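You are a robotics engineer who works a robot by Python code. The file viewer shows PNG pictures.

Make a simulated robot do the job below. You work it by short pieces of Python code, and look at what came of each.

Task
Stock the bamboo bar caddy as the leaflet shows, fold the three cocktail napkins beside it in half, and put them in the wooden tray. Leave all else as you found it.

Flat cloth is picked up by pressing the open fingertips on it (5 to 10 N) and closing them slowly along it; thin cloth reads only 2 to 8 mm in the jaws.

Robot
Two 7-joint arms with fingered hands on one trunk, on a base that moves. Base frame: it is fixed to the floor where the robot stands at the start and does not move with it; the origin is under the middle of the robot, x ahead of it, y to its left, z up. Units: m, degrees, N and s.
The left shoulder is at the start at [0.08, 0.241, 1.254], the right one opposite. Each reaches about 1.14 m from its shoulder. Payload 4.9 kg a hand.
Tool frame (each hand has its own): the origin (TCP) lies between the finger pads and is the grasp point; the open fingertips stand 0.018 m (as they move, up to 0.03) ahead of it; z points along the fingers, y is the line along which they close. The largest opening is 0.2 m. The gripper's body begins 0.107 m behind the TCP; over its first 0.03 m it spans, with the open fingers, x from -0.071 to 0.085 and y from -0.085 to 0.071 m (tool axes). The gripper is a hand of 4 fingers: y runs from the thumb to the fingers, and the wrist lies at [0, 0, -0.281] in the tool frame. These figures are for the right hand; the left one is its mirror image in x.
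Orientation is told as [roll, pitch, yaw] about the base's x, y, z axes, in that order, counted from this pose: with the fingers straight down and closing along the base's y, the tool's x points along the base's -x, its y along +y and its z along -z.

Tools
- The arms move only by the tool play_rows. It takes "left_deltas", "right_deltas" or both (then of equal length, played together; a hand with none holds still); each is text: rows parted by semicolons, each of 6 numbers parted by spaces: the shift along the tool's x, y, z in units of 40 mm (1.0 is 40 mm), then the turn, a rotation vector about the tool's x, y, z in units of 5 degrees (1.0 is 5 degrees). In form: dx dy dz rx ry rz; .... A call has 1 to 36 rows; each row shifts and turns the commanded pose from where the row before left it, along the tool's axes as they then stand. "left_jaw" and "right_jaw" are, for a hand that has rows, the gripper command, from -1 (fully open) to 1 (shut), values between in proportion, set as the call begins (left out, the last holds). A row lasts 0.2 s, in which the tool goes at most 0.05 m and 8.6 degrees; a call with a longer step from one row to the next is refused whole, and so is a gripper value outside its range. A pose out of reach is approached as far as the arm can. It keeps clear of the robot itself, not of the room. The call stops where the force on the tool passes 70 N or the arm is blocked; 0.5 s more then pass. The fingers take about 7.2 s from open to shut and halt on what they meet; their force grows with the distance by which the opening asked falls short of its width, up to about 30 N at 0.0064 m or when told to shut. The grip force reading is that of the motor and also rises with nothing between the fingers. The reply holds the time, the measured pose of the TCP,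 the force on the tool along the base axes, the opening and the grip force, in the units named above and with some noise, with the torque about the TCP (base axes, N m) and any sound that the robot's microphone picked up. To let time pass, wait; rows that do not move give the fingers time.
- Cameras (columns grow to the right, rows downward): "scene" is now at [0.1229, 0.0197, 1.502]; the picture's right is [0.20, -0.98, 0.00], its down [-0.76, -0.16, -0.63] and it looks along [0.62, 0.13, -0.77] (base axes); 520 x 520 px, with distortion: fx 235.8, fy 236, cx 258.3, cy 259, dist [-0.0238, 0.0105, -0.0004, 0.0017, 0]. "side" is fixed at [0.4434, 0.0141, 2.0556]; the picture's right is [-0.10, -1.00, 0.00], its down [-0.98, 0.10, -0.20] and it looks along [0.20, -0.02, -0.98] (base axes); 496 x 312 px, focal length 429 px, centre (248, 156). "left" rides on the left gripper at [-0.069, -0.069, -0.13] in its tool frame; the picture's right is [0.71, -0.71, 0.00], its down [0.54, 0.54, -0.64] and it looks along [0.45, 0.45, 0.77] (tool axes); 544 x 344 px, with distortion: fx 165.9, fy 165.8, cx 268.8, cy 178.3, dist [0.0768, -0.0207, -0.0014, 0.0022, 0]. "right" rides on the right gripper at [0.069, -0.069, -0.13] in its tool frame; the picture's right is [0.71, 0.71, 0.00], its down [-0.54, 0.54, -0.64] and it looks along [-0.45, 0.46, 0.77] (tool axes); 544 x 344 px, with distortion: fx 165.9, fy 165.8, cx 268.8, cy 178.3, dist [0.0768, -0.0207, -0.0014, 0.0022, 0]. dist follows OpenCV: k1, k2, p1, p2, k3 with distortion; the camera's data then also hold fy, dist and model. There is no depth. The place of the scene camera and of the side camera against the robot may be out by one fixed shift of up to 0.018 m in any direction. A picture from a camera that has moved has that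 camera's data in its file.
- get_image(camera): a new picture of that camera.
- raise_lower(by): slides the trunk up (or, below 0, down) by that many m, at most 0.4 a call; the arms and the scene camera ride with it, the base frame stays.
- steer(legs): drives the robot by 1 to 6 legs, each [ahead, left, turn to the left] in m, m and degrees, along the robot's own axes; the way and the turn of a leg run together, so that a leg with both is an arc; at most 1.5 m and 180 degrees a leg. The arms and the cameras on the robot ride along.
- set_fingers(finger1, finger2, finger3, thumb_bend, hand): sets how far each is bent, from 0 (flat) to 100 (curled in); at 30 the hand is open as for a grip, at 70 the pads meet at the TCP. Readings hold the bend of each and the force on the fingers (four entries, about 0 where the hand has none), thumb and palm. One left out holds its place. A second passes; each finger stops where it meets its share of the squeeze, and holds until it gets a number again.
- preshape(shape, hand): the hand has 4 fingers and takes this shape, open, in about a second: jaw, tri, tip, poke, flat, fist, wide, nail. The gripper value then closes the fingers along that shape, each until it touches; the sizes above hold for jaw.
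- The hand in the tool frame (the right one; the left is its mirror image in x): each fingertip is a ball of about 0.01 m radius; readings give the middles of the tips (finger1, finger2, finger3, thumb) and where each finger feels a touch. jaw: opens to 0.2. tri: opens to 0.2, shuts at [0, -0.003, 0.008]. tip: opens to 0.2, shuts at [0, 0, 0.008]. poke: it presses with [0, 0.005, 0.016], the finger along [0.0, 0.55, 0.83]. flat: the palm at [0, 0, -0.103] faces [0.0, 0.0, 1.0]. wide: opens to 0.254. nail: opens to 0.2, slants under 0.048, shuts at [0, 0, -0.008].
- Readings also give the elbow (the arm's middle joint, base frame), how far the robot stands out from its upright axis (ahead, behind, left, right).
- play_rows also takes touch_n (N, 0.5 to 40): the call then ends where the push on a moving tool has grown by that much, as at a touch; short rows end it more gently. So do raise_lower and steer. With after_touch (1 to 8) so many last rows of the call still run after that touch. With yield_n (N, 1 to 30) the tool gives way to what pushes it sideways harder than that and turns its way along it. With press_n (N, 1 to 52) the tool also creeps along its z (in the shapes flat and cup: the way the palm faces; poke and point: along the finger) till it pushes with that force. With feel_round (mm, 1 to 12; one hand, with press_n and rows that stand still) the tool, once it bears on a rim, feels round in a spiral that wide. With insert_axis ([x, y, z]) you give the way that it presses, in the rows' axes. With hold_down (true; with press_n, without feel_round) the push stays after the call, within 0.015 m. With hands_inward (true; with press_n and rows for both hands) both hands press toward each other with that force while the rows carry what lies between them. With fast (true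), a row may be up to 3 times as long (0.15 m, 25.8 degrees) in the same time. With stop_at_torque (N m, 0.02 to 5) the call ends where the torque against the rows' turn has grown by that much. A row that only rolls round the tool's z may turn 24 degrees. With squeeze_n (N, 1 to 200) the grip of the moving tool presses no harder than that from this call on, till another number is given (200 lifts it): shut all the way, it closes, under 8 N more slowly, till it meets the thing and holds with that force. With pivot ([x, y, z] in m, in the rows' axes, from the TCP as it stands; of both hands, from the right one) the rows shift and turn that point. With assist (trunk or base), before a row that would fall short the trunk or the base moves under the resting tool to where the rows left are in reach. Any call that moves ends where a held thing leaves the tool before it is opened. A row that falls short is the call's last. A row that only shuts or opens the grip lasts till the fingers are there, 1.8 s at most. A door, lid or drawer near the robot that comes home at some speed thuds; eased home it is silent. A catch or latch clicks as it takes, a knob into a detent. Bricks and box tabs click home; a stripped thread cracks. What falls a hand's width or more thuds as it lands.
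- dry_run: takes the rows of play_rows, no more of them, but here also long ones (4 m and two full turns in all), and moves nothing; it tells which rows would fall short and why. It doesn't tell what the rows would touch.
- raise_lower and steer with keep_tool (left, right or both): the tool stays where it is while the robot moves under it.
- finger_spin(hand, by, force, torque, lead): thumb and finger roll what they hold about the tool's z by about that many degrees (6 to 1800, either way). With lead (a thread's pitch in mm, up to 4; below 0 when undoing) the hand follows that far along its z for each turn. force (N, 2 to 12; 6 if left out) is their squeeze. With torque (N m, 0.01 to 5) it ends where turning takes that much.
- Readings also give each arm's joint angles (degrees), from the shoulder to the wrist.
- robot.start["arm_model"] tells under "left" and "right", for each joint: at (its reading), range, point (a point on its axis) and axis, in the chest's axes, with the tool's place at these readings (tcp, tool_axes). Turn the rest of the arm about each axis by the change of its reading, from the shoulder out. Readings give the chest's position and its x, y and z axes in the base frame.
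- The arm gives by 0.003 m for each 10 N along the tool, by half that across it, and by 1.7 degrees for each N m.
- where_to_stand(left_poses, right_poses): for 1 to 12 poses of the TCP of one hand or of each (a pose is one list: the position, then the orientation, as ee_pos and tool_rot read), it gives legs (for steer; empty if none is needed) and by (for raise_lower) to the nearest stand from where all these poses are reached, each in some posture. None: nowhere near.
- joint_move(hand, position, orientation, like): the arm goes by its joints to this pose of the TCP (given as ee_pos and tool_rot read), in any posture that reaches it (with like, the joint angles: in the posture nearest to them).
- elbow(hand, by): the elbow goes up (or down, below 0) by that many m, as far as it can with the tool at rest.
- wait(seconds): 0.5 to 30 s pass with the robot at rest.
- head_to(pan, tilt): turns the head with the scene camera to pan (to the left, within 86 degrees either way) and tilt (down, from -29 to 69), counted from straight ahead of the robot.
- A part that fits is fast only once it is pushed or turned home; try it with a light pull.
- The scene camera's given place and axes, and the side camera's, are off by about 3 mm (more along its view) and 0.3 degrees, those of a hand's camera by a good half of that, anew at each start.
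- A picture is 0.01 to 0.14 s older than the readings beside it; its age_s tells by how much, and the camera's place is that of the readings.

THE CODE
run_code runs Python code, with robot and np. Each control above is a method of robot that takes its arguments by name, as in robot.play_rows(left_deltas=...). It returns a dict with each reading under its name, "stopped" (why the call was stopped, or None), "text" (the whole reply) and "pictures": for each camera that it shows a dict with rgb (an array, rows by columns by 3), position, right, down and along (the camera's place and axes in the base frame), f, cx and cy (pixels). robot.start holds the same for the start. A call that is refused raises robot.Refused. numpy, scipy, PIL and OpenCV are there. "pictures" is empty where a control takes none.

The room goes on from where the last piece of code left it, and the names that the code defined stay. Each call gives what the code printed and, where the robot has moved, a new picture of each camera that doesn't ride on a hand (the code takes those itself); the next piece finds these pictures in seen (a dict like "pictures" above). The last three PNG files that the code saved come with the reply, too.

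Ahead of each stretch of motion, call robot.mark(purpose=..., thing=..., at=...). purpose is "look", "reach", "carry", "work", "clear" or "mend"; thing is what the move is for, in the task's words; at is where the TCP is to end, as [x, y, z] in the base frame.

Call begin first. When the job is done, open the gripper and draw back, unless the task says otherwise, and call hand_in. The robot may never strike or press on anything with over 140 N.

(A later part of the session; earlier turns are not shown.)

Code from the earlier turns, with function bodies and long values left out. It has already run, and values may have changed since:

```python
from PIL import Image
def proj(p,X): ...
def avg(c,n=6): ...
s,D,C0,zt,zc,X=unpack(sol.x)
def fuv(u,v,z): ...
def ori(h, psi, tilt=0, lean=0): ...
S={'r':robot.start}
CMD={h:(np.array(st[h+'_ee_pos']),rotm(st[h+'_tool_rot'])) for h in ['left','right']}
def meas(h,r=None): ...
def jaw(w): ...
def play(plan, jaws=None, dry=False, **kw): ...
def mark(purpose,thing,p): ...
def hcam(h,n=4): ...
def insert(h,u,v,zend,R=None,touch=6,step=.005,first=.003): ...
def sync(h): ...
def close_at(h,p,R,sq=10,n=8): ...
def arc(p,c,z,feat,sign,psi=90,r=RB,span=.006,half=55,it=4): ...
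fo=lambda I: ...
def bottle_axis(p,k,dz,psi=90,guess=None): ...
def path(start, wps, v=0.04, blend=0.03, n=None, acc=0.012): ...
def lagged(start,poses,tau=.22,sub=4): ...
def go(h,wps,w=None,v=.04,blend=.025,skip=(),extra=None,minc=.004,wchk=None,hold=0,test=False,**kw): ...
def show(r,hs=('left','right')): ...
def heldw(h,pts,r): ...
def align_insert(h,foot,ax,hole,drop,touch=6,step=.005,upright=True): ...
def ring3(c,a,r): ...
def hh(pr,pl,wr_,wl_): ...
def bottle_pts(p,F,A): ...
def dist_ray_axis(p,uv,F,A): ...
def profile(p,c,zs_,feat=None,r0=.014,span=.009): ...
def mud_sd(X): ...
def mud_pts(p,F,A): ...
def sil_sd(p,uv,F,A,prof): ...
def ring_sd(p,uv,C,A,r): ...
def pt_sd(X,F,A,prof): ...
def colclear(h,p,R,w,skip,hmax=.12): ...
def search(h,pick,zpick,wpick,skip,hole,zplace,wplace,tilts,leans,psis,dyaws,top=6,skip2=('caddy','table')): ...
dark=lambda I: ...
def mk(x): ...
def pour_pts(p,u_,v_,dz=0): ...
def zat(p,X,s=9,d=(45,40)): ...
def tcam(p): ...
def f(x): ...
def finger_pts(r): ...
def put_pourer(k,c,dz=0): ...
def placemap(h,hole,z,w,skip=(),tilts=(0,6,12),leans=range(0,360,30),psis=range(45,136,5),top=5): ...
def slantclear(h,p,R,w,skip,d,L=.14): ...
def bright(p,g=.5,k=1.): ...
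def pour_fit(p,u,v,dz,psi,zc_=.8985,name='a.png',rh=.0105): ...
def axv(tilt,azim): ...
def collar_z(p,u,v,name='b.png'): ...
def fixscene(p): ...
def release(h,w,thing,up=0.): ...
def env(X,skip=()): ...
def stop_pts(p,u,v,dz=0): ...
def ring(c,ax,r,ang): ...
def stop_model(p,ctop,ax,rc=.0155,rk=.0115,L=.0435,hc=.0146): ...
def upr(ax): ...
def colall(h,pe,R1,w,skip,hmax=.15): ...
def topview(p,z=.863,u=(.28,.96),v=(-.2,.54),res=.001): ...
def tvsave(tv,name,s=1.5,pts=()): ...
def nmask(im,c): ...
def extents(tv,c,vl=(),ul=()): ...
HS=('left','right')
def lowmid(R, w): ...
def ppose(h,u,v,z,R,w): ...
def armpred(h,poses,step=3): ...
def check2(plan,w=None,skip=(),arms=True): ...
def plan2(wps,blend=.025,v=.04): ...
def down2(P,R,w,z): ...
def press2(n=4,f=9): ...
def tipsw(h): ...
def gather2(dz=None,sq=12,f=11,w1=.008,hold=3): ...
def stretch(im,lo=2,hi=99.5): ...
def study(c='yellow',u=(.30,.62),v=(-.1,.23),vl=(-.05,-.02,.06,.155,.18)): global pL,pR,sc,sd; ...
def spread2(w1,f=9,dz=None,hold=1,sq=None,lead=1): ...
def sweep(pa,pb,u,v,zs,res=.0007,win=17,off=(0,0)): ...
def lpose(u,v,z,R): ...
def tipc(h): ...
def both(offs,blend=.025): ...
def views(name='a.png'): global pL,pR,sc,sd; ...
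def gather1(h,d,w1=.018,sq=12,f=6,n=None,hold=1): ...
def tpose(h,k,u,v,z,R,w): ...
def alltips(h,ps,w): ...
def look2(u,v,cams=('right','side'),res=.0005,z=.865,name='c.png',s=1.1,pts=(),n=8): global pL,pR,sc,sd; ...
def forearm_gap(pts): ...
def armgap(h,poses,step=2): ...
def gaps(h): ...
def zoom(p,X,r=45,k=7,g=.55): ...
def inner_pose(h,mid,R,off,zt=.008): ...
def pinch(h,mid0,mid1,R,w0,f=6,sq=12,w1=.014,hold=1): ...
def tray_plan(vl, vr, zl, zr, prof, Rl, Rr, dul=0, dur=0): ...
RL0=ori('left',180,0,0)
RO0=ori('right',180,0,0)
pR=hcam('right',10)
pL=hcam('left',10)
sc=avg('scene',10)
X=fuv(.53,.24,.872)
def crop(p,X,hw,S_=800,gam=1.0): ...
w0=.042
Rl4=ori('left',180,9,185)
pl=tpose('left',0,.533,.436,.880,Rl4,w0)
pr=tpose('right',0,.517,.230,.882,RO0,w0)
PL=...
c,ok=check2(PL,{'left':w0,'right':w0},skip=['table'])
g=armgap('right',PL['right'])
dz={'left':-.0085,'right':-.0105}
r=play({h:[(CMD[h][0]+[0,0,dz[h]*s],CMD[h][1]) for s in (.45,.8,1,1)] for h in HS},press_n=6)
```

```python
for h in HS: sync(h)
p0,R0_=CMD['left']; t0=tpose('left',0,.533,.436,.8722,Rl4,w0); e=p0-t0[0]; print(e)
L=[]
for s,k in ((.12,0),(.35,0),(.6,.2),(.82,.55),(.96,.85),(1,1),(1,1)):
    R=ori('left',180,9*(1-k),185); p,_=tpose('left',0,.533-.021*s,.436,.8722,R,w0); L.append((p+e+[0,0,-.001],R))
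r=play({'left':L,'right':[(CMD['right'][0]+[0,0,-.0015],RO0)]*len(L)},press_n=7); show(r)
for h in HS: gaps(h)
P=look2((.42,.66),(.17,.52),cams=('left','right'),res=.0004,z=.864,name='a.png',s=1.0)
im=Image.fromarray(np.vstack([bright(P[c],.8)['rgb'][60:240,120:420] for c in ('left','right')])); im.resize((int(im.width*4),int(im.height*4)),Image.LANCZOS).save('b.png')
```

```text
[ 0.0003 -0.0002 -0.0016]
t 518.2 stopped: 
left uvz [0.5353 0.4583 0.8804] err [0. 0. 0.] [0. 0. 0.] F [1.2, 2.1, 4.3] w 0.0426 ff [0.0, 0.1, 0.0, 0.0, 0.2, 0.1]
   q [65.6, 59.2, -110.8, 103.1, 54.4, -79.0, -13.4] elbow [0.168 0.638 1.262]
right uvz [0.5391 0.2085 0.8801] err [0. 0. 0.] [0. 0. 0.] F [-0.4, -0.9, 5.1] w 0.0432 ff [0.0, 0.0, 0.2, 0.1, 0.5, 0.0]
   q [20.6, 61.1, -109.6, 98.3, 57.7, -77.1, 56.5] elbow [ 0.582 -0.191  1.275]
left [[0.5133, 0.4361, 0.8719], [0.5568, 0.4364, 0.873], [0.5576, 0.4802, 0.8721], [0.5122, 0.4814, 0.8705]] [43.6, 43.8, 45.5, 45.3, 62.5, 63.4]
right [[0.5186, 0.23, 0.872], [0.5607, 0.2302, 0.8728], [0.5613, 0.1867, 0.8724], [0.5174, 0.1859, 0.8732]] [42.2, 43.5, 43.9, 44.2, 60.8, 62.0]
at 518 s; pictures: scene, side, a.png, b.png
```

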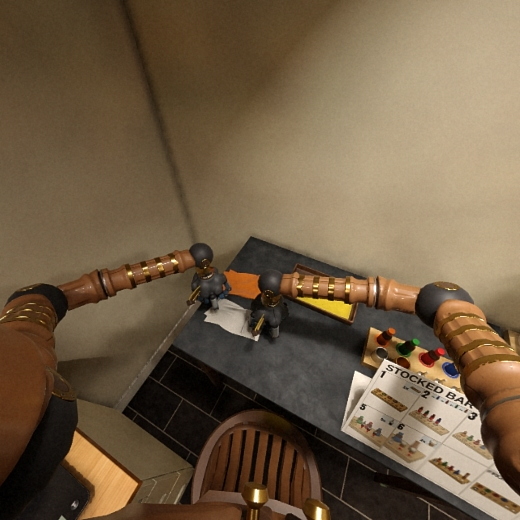

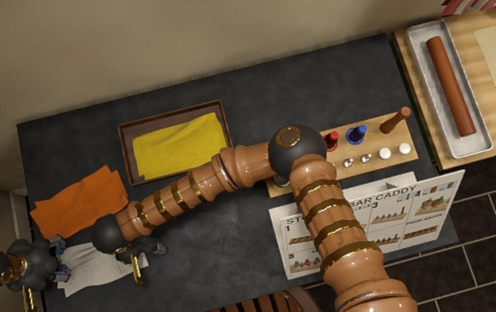

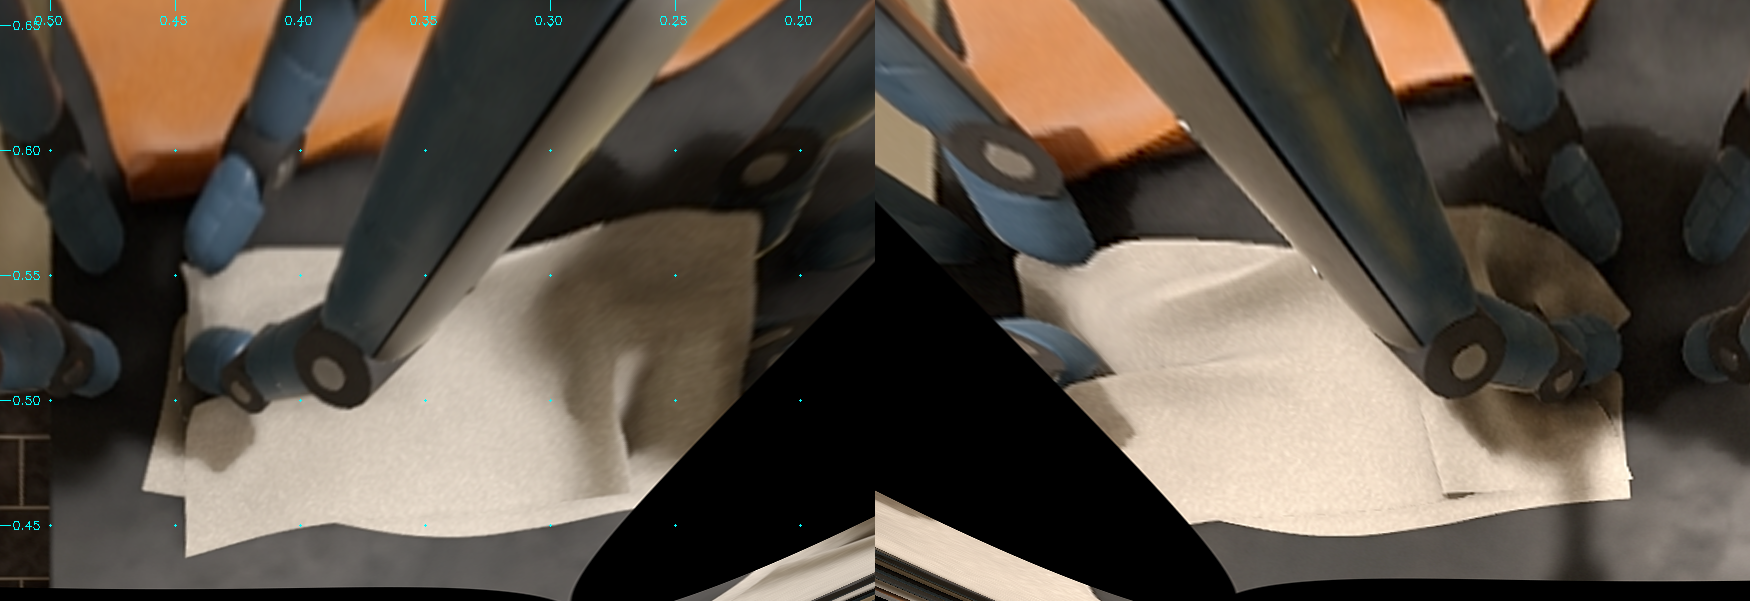

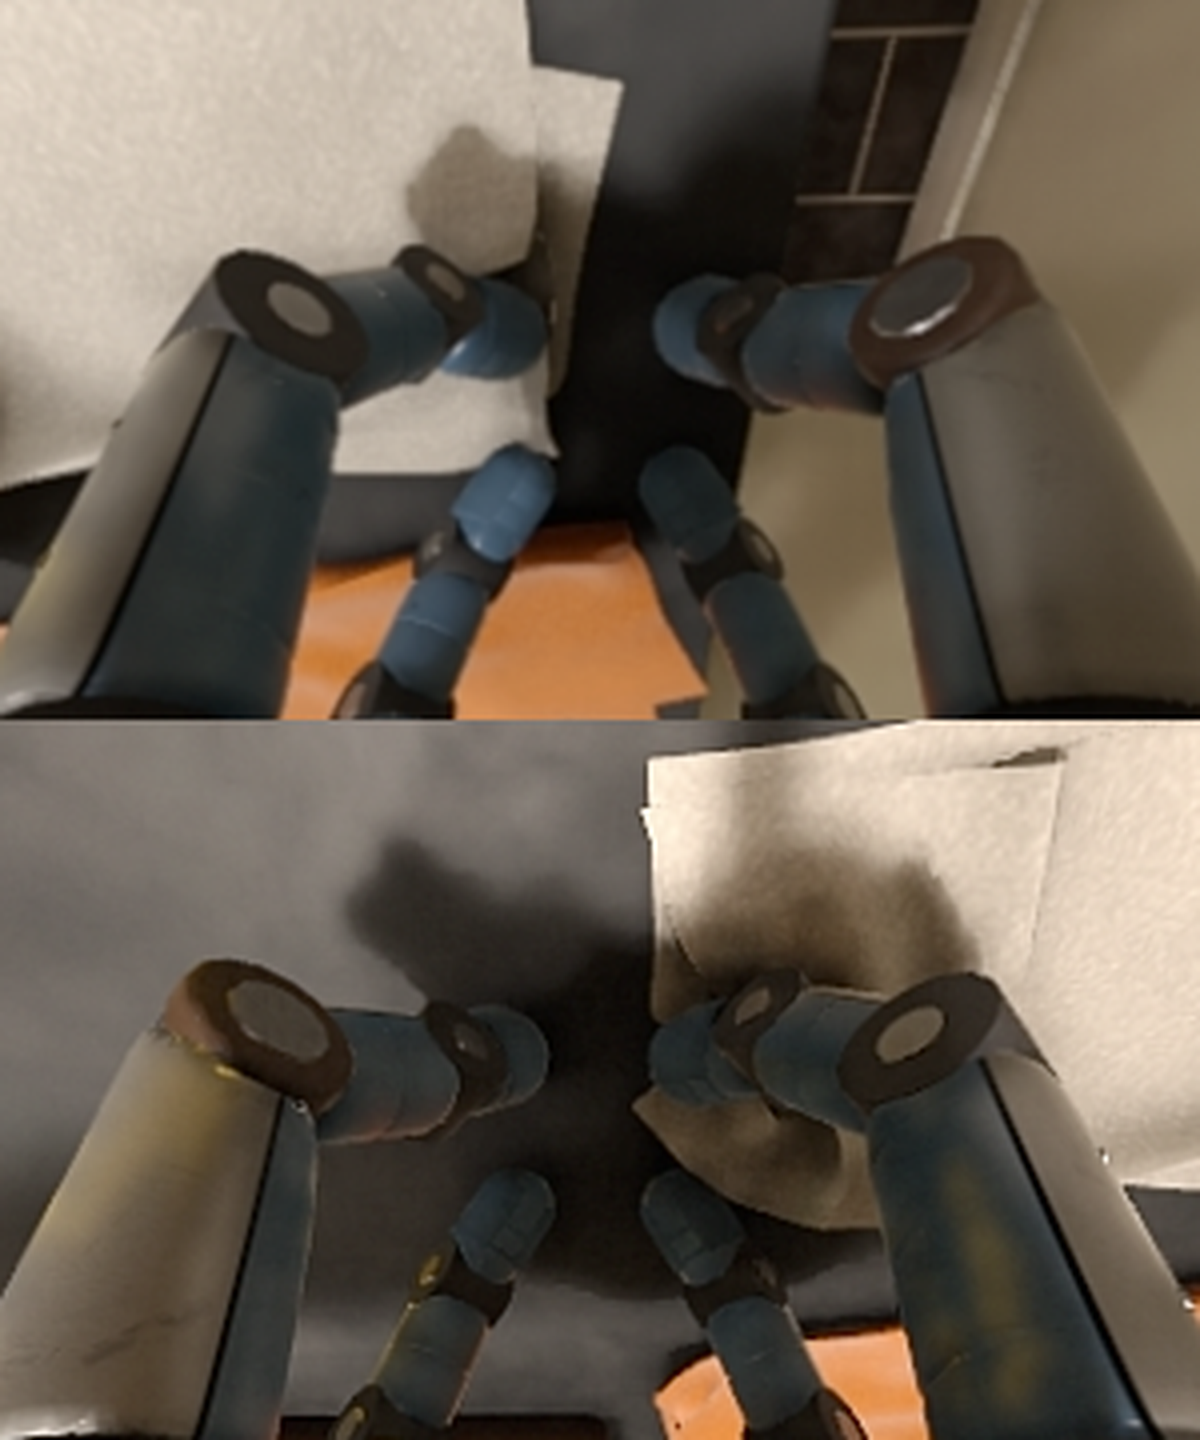

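```python
def gather2(D,w1=.014,sq=12,f=6,hold=1):
    for h in D: sync(h)
    n=int(np.ceil((max(S['r'][h+'_gripper_width'] for h in D)-w1)/.0278/.2))
    return play({h:[(CMD[h][0]+D[h]*min(1,(i+1)/n),CMD[h][1]) for i in range(n+hold)] for h in D},{h:jaw(w1) for h in D},press_n=f,squeeze_n=sq)
mark('reach','white napkin',CMD['left'][0]+fuv(-.009,-.012,-.003))
r=gather2({'left':fuv(-.009,-.012,-.003),'right':fuv(-.009,.012,-.003)}); show(r)
for h in HS: gaps(h)
def hview(name='b.png',box=(60,240,120,420),k=4):
    global pL,pR
    pL=hcam('left',6); pR=hcam('right',6)
    im=Image.fromarray(np.vstack([bright(p,.8)['rgb'][box[0]:box[1],box[2]:box[3]] for p in (pL,pR)])); im.resize((int(im.width*k),int(im.height*k)),Image.LANCZOS).save(name)
hview()
```

```text
t 520.1 stopped: 
left uvz [0.5262 0.4467 0.8761] err [0. 0. 0.] [0. 0. 0.] F [1.3, 2.2, 7.1] w 0.0172 ff [0.0, 0.0, 0.0, 0.0, 0.0, 0.0]
   q [66.2, 58.5, -112.1, 104.7, 52.7, -79.2, -11.8] elbow [0.164 0.636 1.257]
right uvz [0.5306 0.221  0.8774] err [0. 0. 0.] [0. 0. 0.] F [1.4, -0.5, 7.3] w 0.0168 ff [0.0, 0.0, 0.0, 0.0, 5.6, 0.1]
   q [18.7, 60.4, -108.9, 97.4, 57.2, -77.5, 57.5] elbow [ 0.579 -0.178  1.271]
left [[0.5167, 0.4409, 0.8718], [0.5356, 0.4408, 0.872], [0.5341, 0.455, 0.8713], [0.5183, 0.4545, 0.8711]] [19.0, 14.4, 15.8, 13.8, 22.4, 22.2]
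right [[0.5218, 0.2296, 0.8718], [0.5409, 0.2291, 0.8719], [0.5387, 0.2125, 0.8727], [0.5218, 0.2117, 0.8728]] [19.1, 16.8, 17.0, 17.8, 24.1, 25.8]
at 520 s; pictures: scene, side, b.png
```

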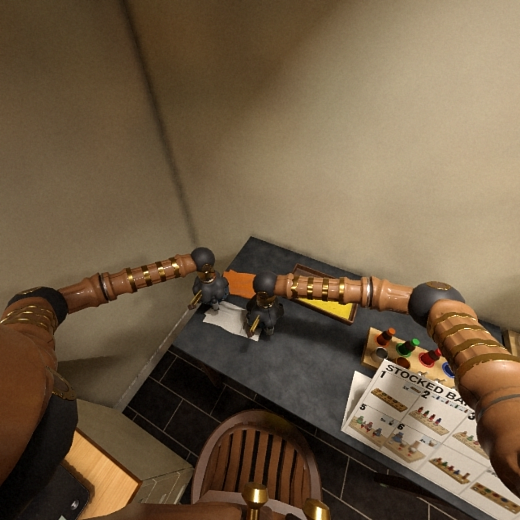

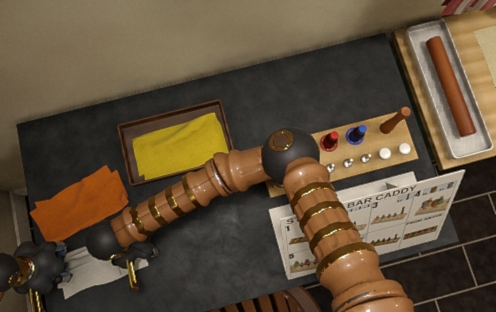

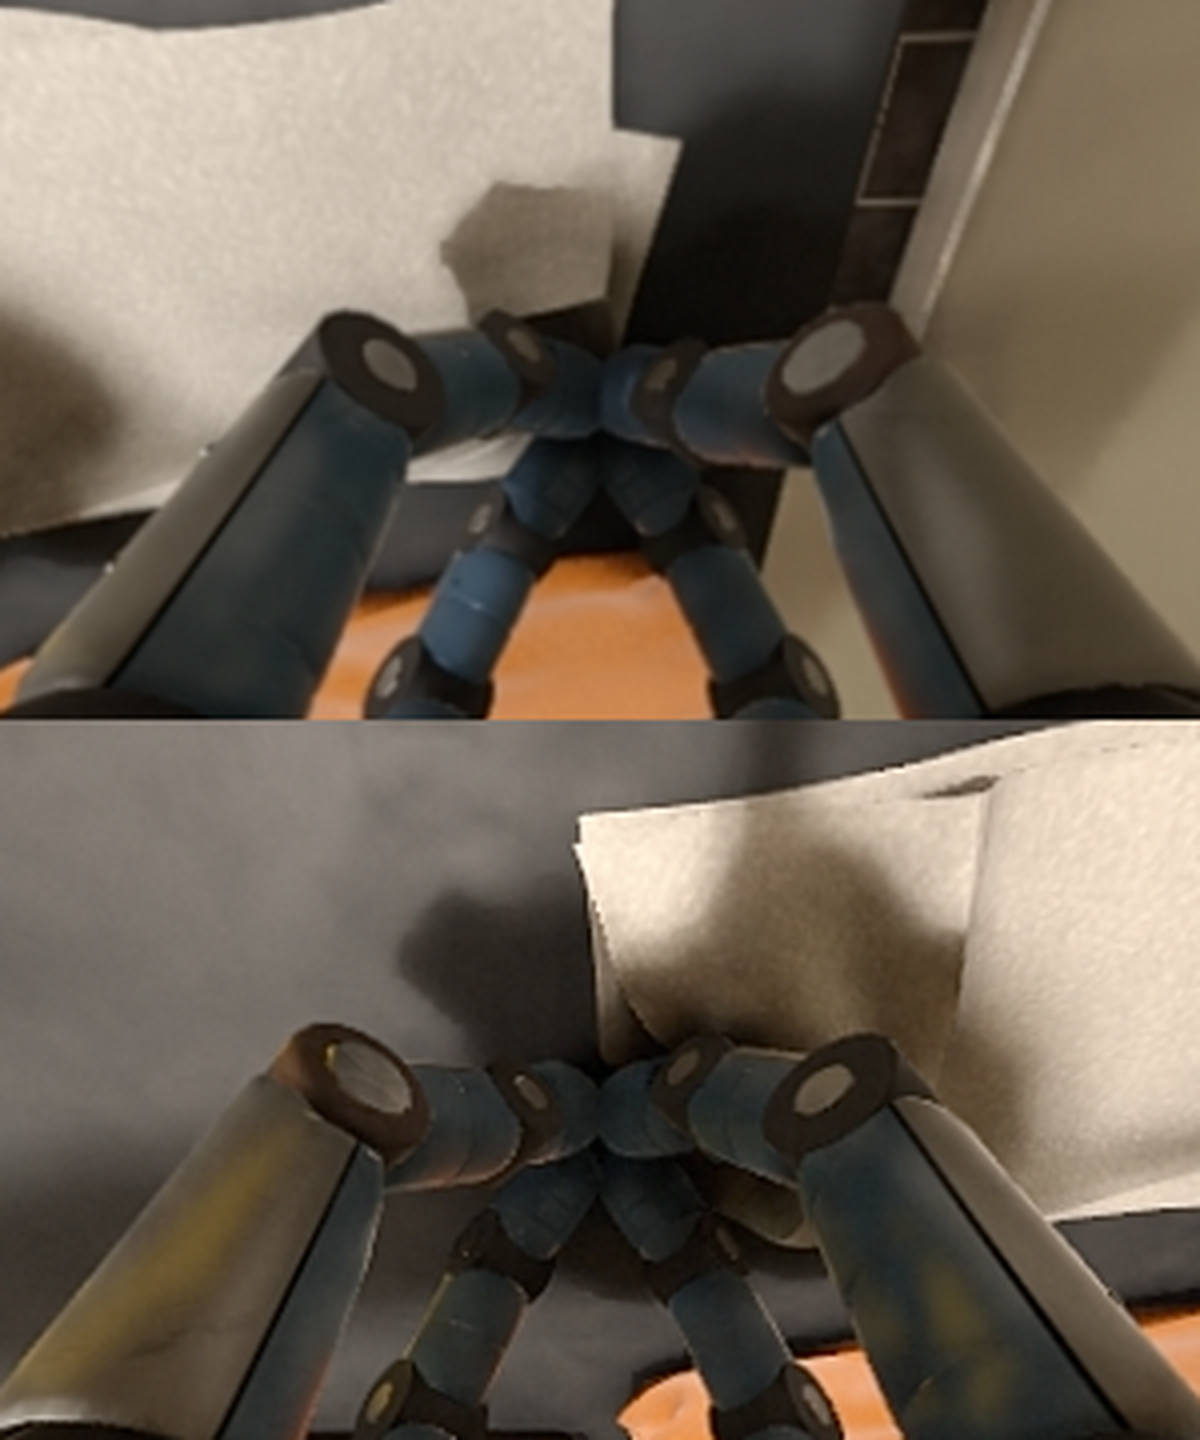

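```python
for h in HS: sync(h)
r=play({h:[CMD[h]]*3 for h in HS},{h:1 for h in HS},press_n=3,squeeze_n=12); show(r)
G={h:gaps(h) for h in HS}
if all(15.5<G[h][0]<23 for h in HS):
    mark('carry','white napkin',CMD['left'][0]+fuv(0,0,.045))
    PL=plan2({'left':[(meas('left')[0]+fuv(0,-.002,.045),RL0,.012)],'right':[(meas('right')[0]+fuv(0,.0,.045),RO0,.012)]})
    r=play(PL); show(r)
    for h in HS: gaps(h)
hview(box=(40,260,40,500),k=2.8)
```

```text
t 521.2 stopped: stopped in row 3 (right hand): the held thing left the tool; the commanded pose is now the
left uvz [0.5263 0.4465 0.8771] err [0. 0. 0.] [0. 0. 0.] F [-1.2, 0.8, 2.3] w 0.0152 ff [0.1, 0.1, 0.0, 0.0, 0.0, 0.0]
   q [66.1, 58.5, -111.9, 104.8, 53.0, -79.4, -11.8] elbow [0.165 0.636 1.257]
right uvz [0.5306 0.2207 0.878 ] err [0. 0. 0.] [0. 0. 0.] F [0.6, -1.8, 2.4] w 0.0148 ff [0.0, 0.1, 0.0, 0.0, 0.1, 0.1]
   q [18.8, 60.4, -108.9, 97.6, 57.2, -77.6, 57.6] elbow [ 0.579 -0.178  1.271]
left [[0.5182, 0.4398, 0.873], [0.5355, 0.4398, 0.872], [0.5324, 0.4538, 0.8741], [0.5184, 0.4543, 0.8721]] [17.4, 14.5, 14.1, 14.5, 19.9, 22.5]
right [[0.5237, 0.2281, 0.8726], [0.5398, 0.2276, 0.8727], [0.5381, 0.2134, 0.8727], [0.5224, 0.2122, 0.8731]] [16.1, 14.3, 15.7, 16.0, 20.6, 23.3]
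t 522.5 stopped: 
left uvz [0.5266 0.4448 0.9213] err [ 0.3  0.4 -0.8] [0.1 0.1 0. ] F [-1.8, -0.1, -0.6] w 0.0146 ff [0.1, 0.1, 0.0, 0.1, 0.0, 0.0]
   q [66.0, 60.8, -109.0, 109.0, 55.8, -83.7, -10.2] elbow [0.168 0.645 1.273]
right uvz [0.5309 0.2205 0.9226] err [ 0.4 -0.2 -0.4] [-0.  -0.1 -0.1] F [0.3, 0.2, -0.3] w 0.0 ff [0.0, 0.0, 0.0, 0.0, 0.1, 0.1]
   q [19.5, 63.0, -106.6, 102.1, 59.5, -81.1, 59.1] elbow [ 0.59  -0.184  1.29 ]
left [[0.5184, 0.4372, 0.9163], [0.5365, 0.4382, 0.9156], [0.5327, 0.4521, 0.9182], [0.5184, 0.4532, 0.9158]] [18.1, 14.6, 14.5, 16.0, 20.7, 23.5]
right [[0.5217, 0.2315, 0.9158], [0.5395, 0.2313, 0.9159], [0.5397, 0.2149, 0.9122], [0.5251, 0.2141, 0.9138]] [17.8, 16.8, 14.7, 17.8, 24.8, 22.5]
at 523 s; pictures: scene, side, b.png
```

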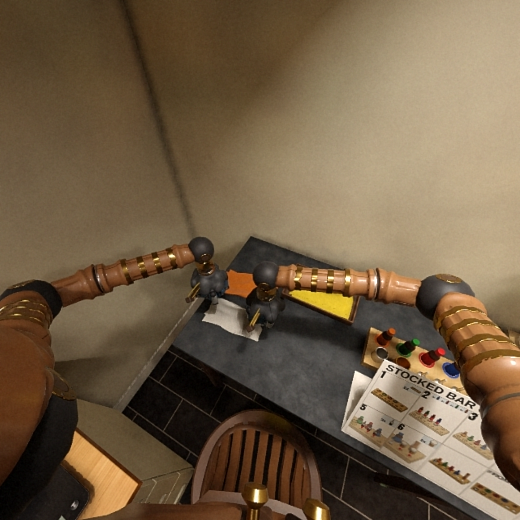

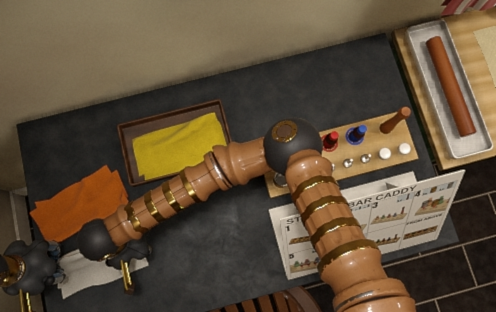

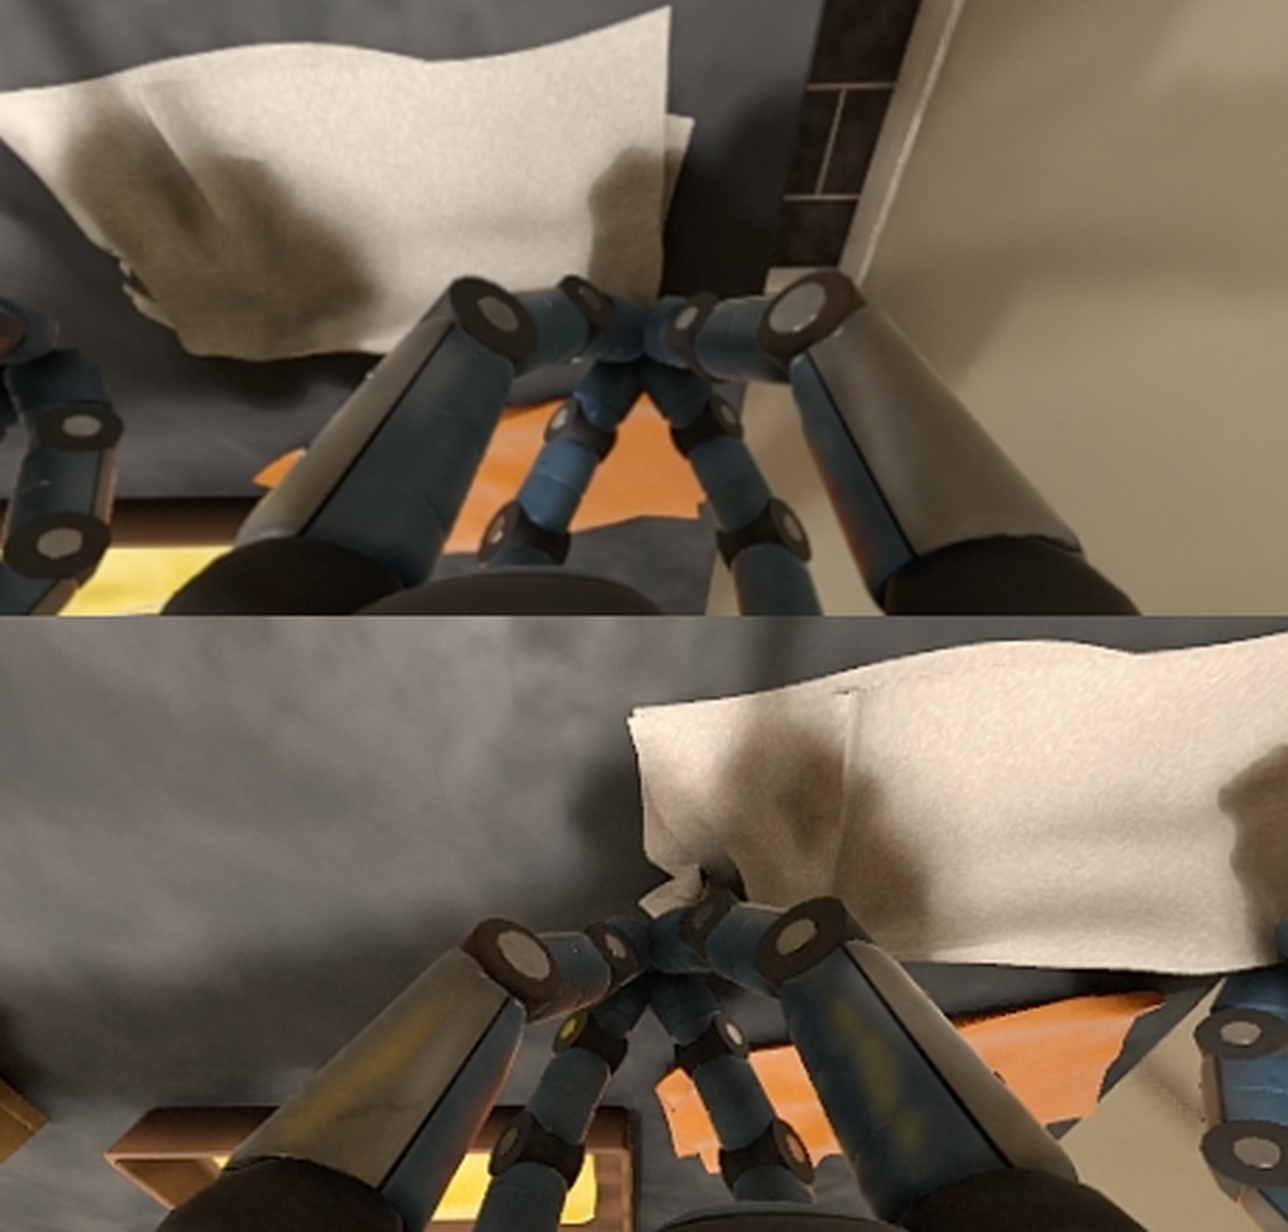

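```python
P=look2((.41,.65),(.17,.52),cams=('left','right','scene','side'),res=.0005,z=.864,name='a.png',s=1.25)
pR=P['right']; A,_=crop(pR,fuv(.535,.44,.89),50); B,_=crop(P['scene'],fuv(.53,.44,.885),25); C,_=crop(P['left'],fuv(.53,.24,.872),45); D_,_=crop(pR,fuv(.53,.23,.872),45)
im=Image.new('RGB',(1600,1600)); im.paste(A,(0,0)); im.paste(B,(800,0)); im.paste(C,(0,800)); im.paste(D_,(800,800)); im.resize((1300,1300)).save('b.png')
```

```text
at 523 s; pictures: a.png, b.png
```

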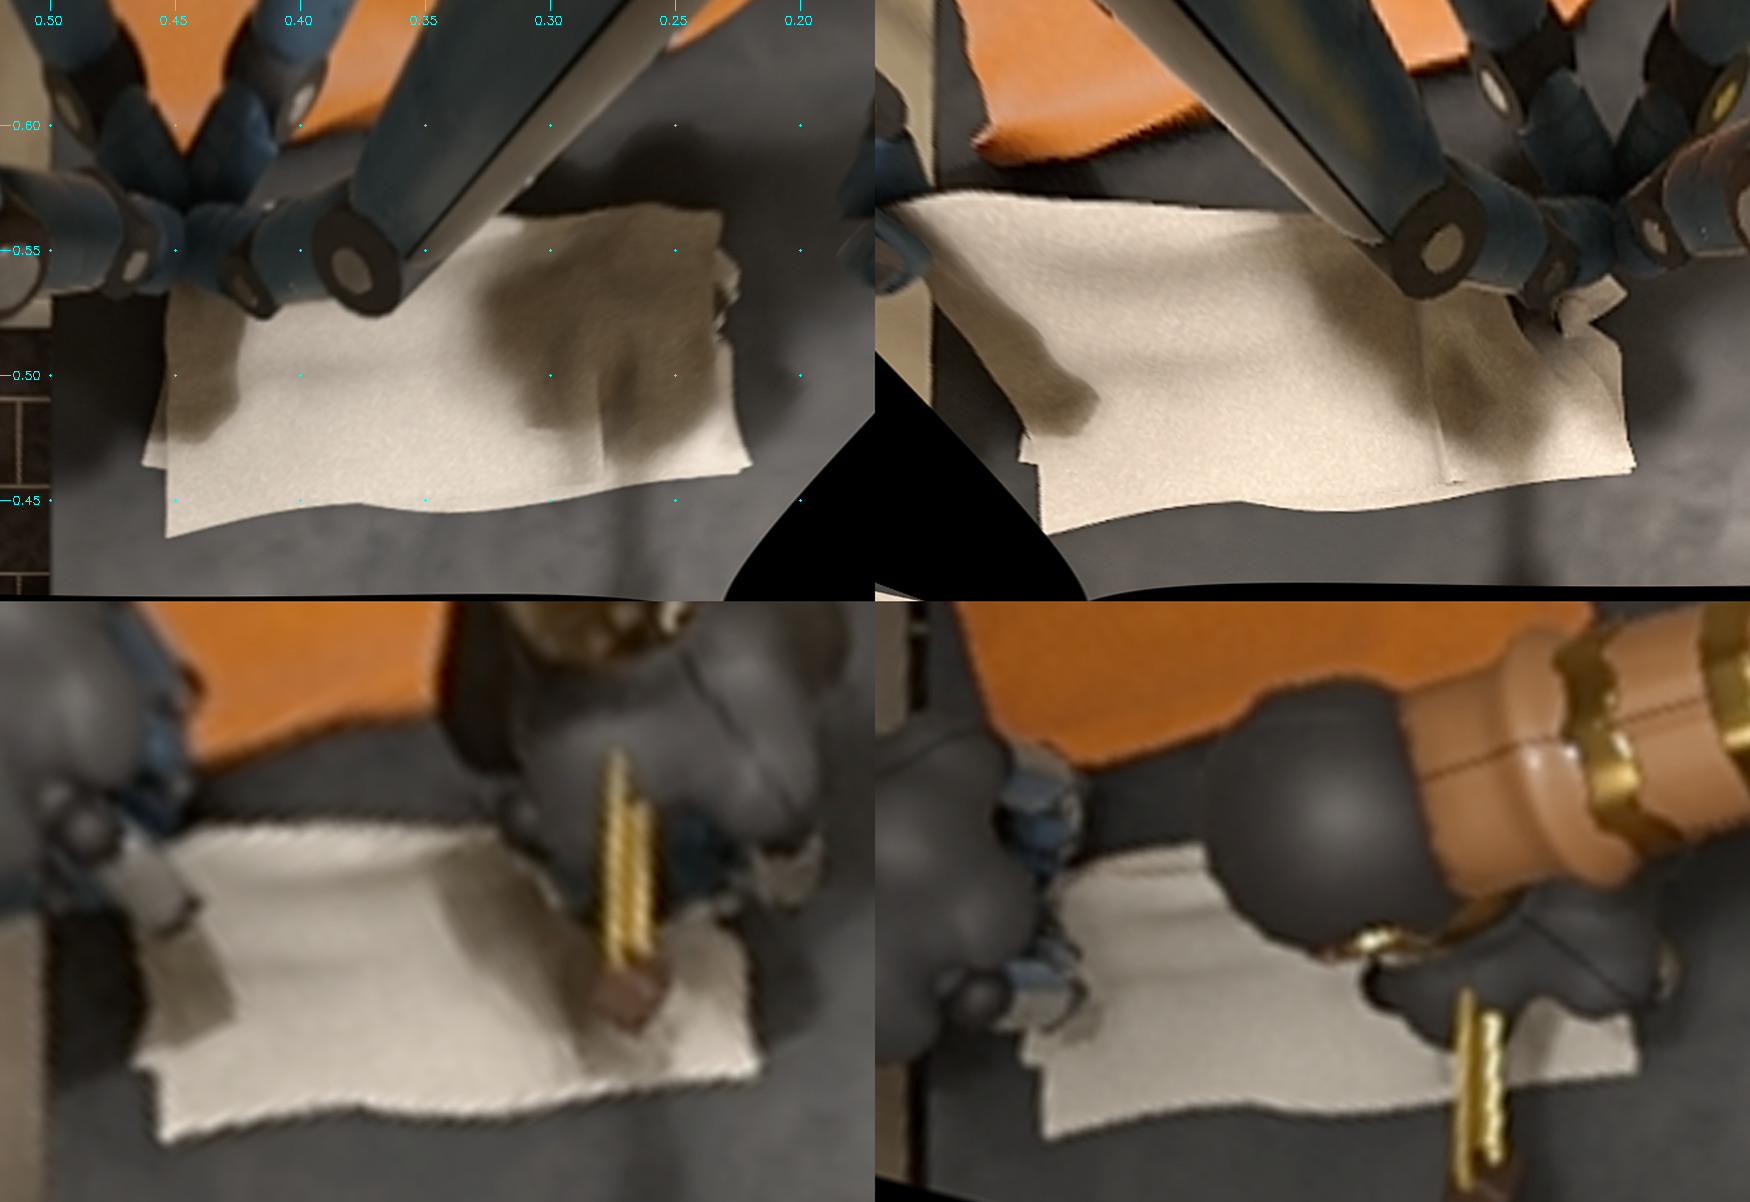

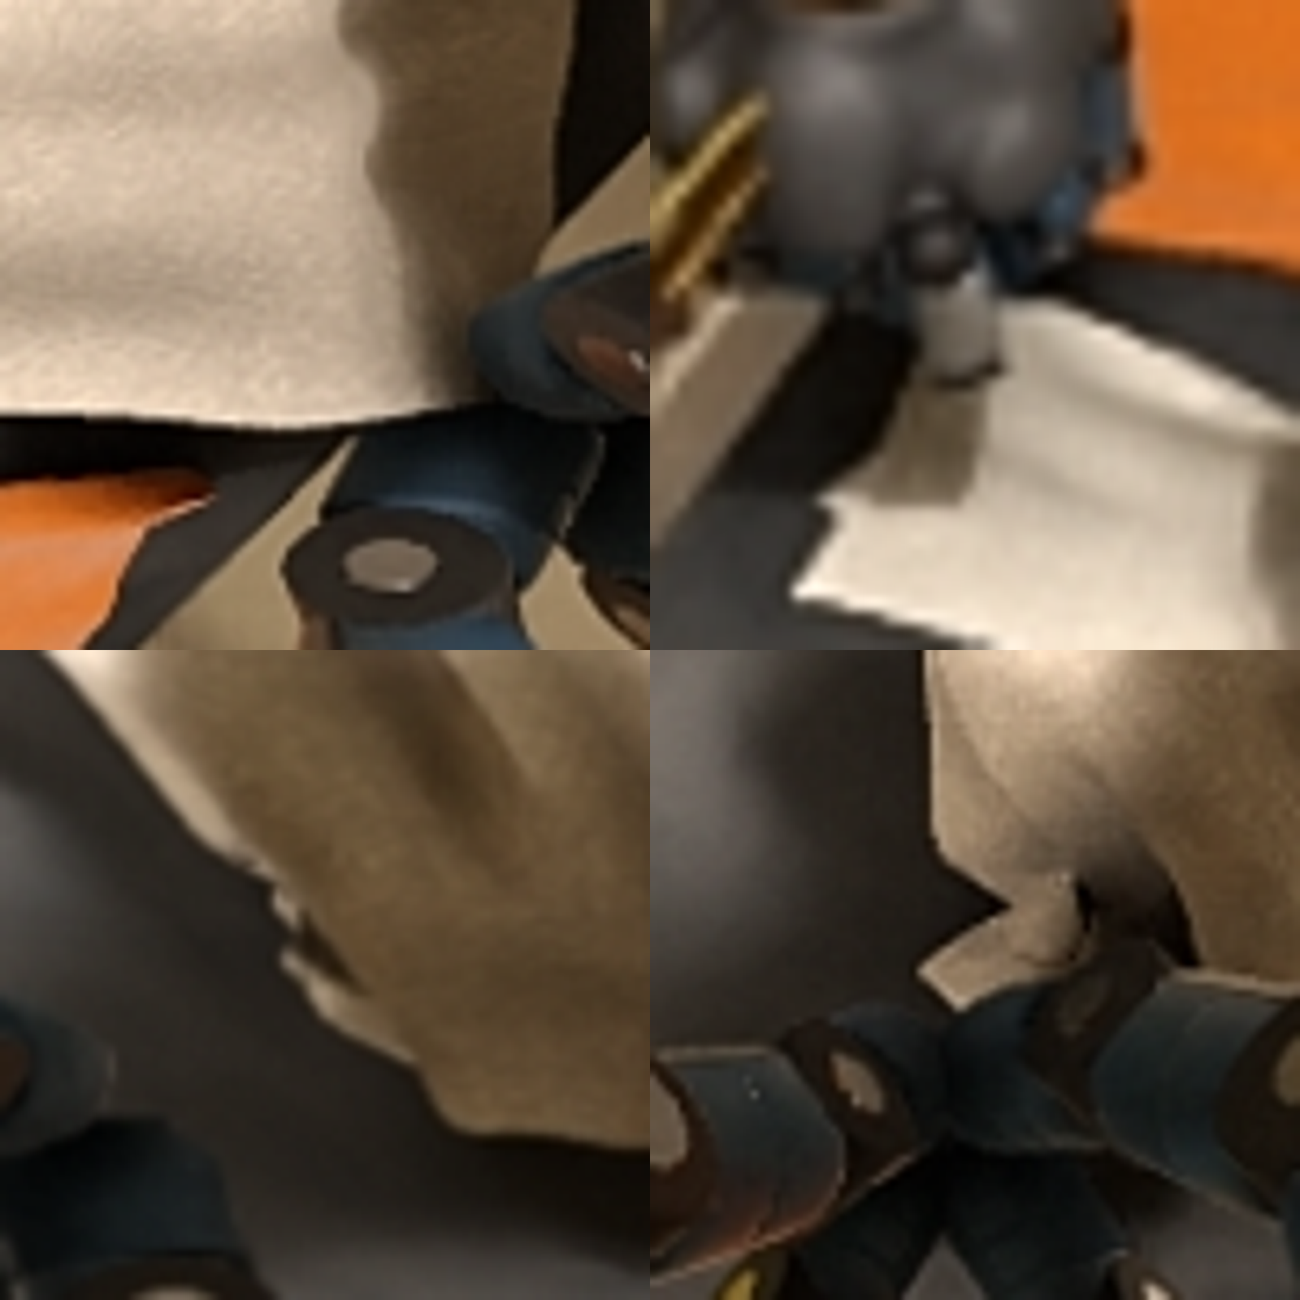

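```python
sync('right')
Rr4=ori('right',180,9,170)
pr=tpose('right',0,.536,.230,.880,Rr4,w0); print(alltips('right',pr,w0))
a=meas('right')[0]
ps=path(CMD['right'],[(pr[0]+fuv(0,0,.028),Rr4,.007),(pr[0],Rr4,.008)],blend=.01,n=9)
PL={'right':ps}
c,ok=check2(PL,{'right':w0},skip=['table']); g=armgap('right',ps)
if ok and g>.02 and c>.01:
    mark('mend','white napkin',pr[0])
    r=play(PL,{'right':jaw(w0)}); show(r,('right',)); gaps('right')
    P=look2((.45,.65),(.15,.35),cams=('right','scene'),res=.0003,z=.864,name='a.png',s=1.1)
```

```text
[[0.536  0.23   0.88  ]
 [0.5793 0.2301 0.8868]
 [0.5792 0.1863 0.8879]
 [0.5359 0.1862 0.8812]]
right 9 rows [('tray', 77), ('easel', 288), ('card', 289), ('caddy', 296)] (array([  18.,   63., -111.,  100.,   51.,  -81.,   63.]), array([ 0.589, -0.175,  1.287]), [('tray', 77), ('card', 94), ('orange_c', 220)])
every row is in reach
forearm-card gap [131.0, 133.0, 135.0, 130.0, 121.0, 121.0] elbow [ 0.589 -0.175  1.287] q [  18.   63. -111.  100.   51.  -81.   63.]
t 525.1 stopped: 
right uvz [0.5566 0.2087 0.8913] err [ 0.1  0.3 -0.6] [ 0.2  0.2 -0. ] F [-0.2, 0.1, 4.1] w 0.0436 ff [0.0, 0.0, 0.0, 0.0, 0.0, 0.1]
   q [18.5, 62.9, -111.1, 100.9, 50.4, -80.7, 62.9] elbow [ 0.588 -0.177  1.287]
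right [[0.5354, 0.2297, 0.8794], [0.5789, 0.2301, 0.8861], [0.5792, 0.1873, 0.8873], [0.5354, 0.1864, 0.8814]] [44.1, 42.9, 44.2, 43.3, 61.5, 61.8]
at 525 s; pictures: scene, side, a.png
```

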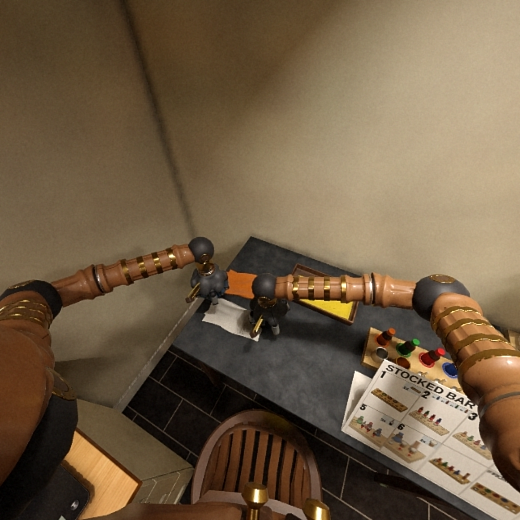

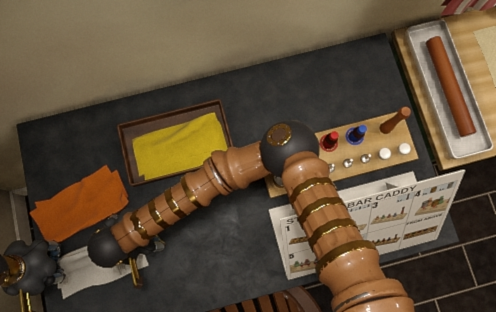

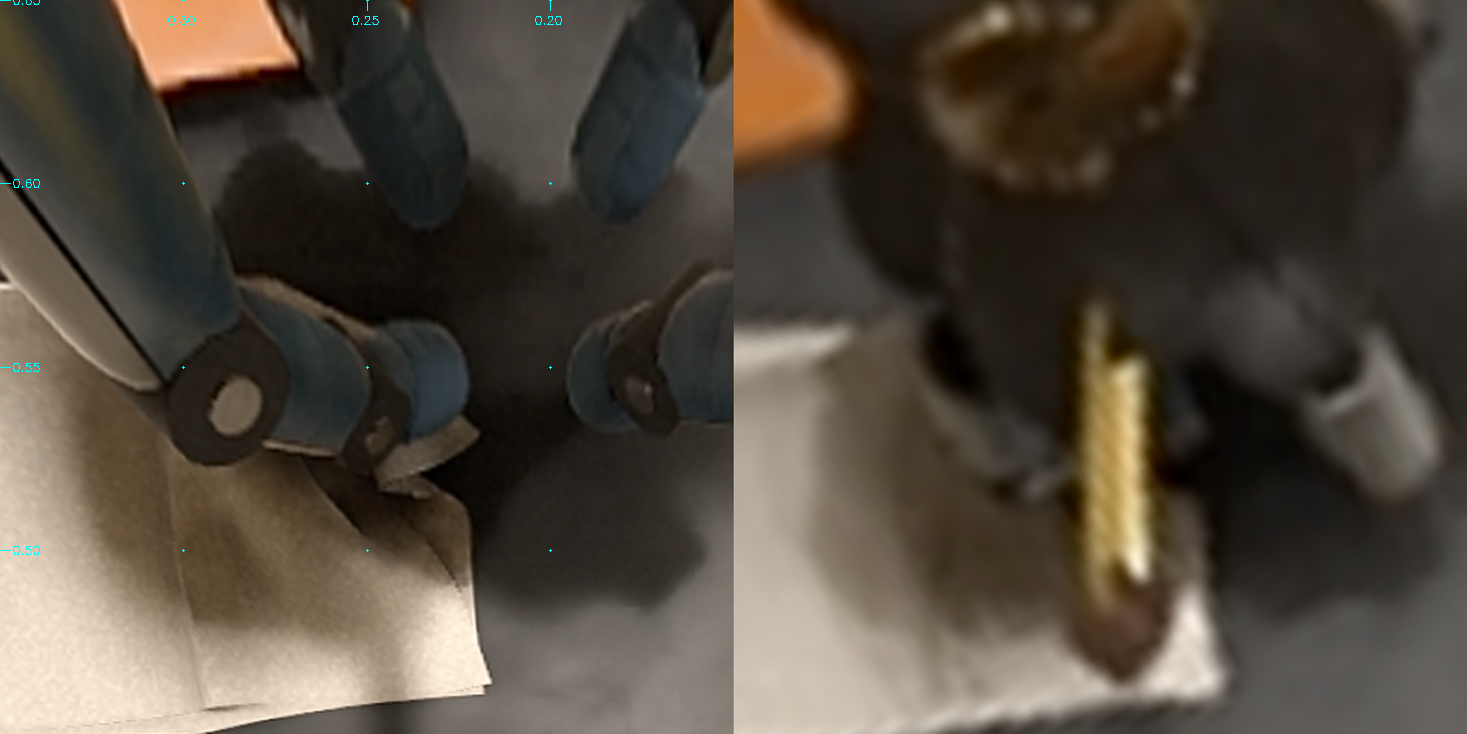

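```python
sync('right'); p,R=CMD['right']
mark('work','white napkin',p+fuv(.042,-.018,-.009))
r=play({'right':[(p+[0,0,-.0105*s],R) for s in (.45,.8,1,1)]},press_n=8); show(r,('right',)); gaps('right')
if tipsw('right')[0][2]<.874:
    p,R=CMD['right']
    r=play({'right':[(p+fuv(.042,-.018,0)*s+[0,0,-.0015],R) for s in (.06,.2,.36,.52,.68,.84,.95,1)]},press_n=7); show(r,('right',)); gaps('right')
P=look2((.41,.65),(.17,.52),cams=('left','right','scene','side'),res=.0005,z=.864,name='a.png',s=1.25)
```

```text
t 526.2 stopped: 
right uvz [0.5549 0.2092 0.8836] err [0. 0. 0.] [0. 0. 0.] F [-1.3, 1.1, 6.6] w 0.0436 ff [0.0, 0.0, 0.0, 0.0, 0.1, 0.0]
   q [18.5, 62.2, -111.4, 100.1, 49.9, -80.1, 62.6] elbow [ 0.585 -0.177  1.282]
right [[0.5351, 0.2306, 0.8715], [0.5773, 0.2307, 0.8784], [0.5776, 0.1879, 0.8795], [0.5338, 0.187, 0.8737]] [42.7, 42.9, 44.2, 43.7, 60.8, 61.8]
t 528.2 stopped: 
right uvz [0.5969 0.1913 0.8832] err [0. 0. 0.] [0. 0. 0.] F [-0.6, 0.4, 4.3] w 0.0436 ff [3.6, 0.0, 0.0, 0.0, 0.5, 0.0]
   q [21.5, 63.2, -111.1, 97.9, 51.1, -78.2, 57.6] elbow [ 0.59  -0.198  1.289]
right [[0.5771, 0.2127, 0.8711], [0.6192, 0.2128, 0.878], [0.6196, 0.1699, 0.8791], [0.5757, 0.1691, 0.8733]] [42.7, 42.9, 44.2, 43.7, 60.8, 61.8]
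at 528 s; pictures: scene, side, a.png
```

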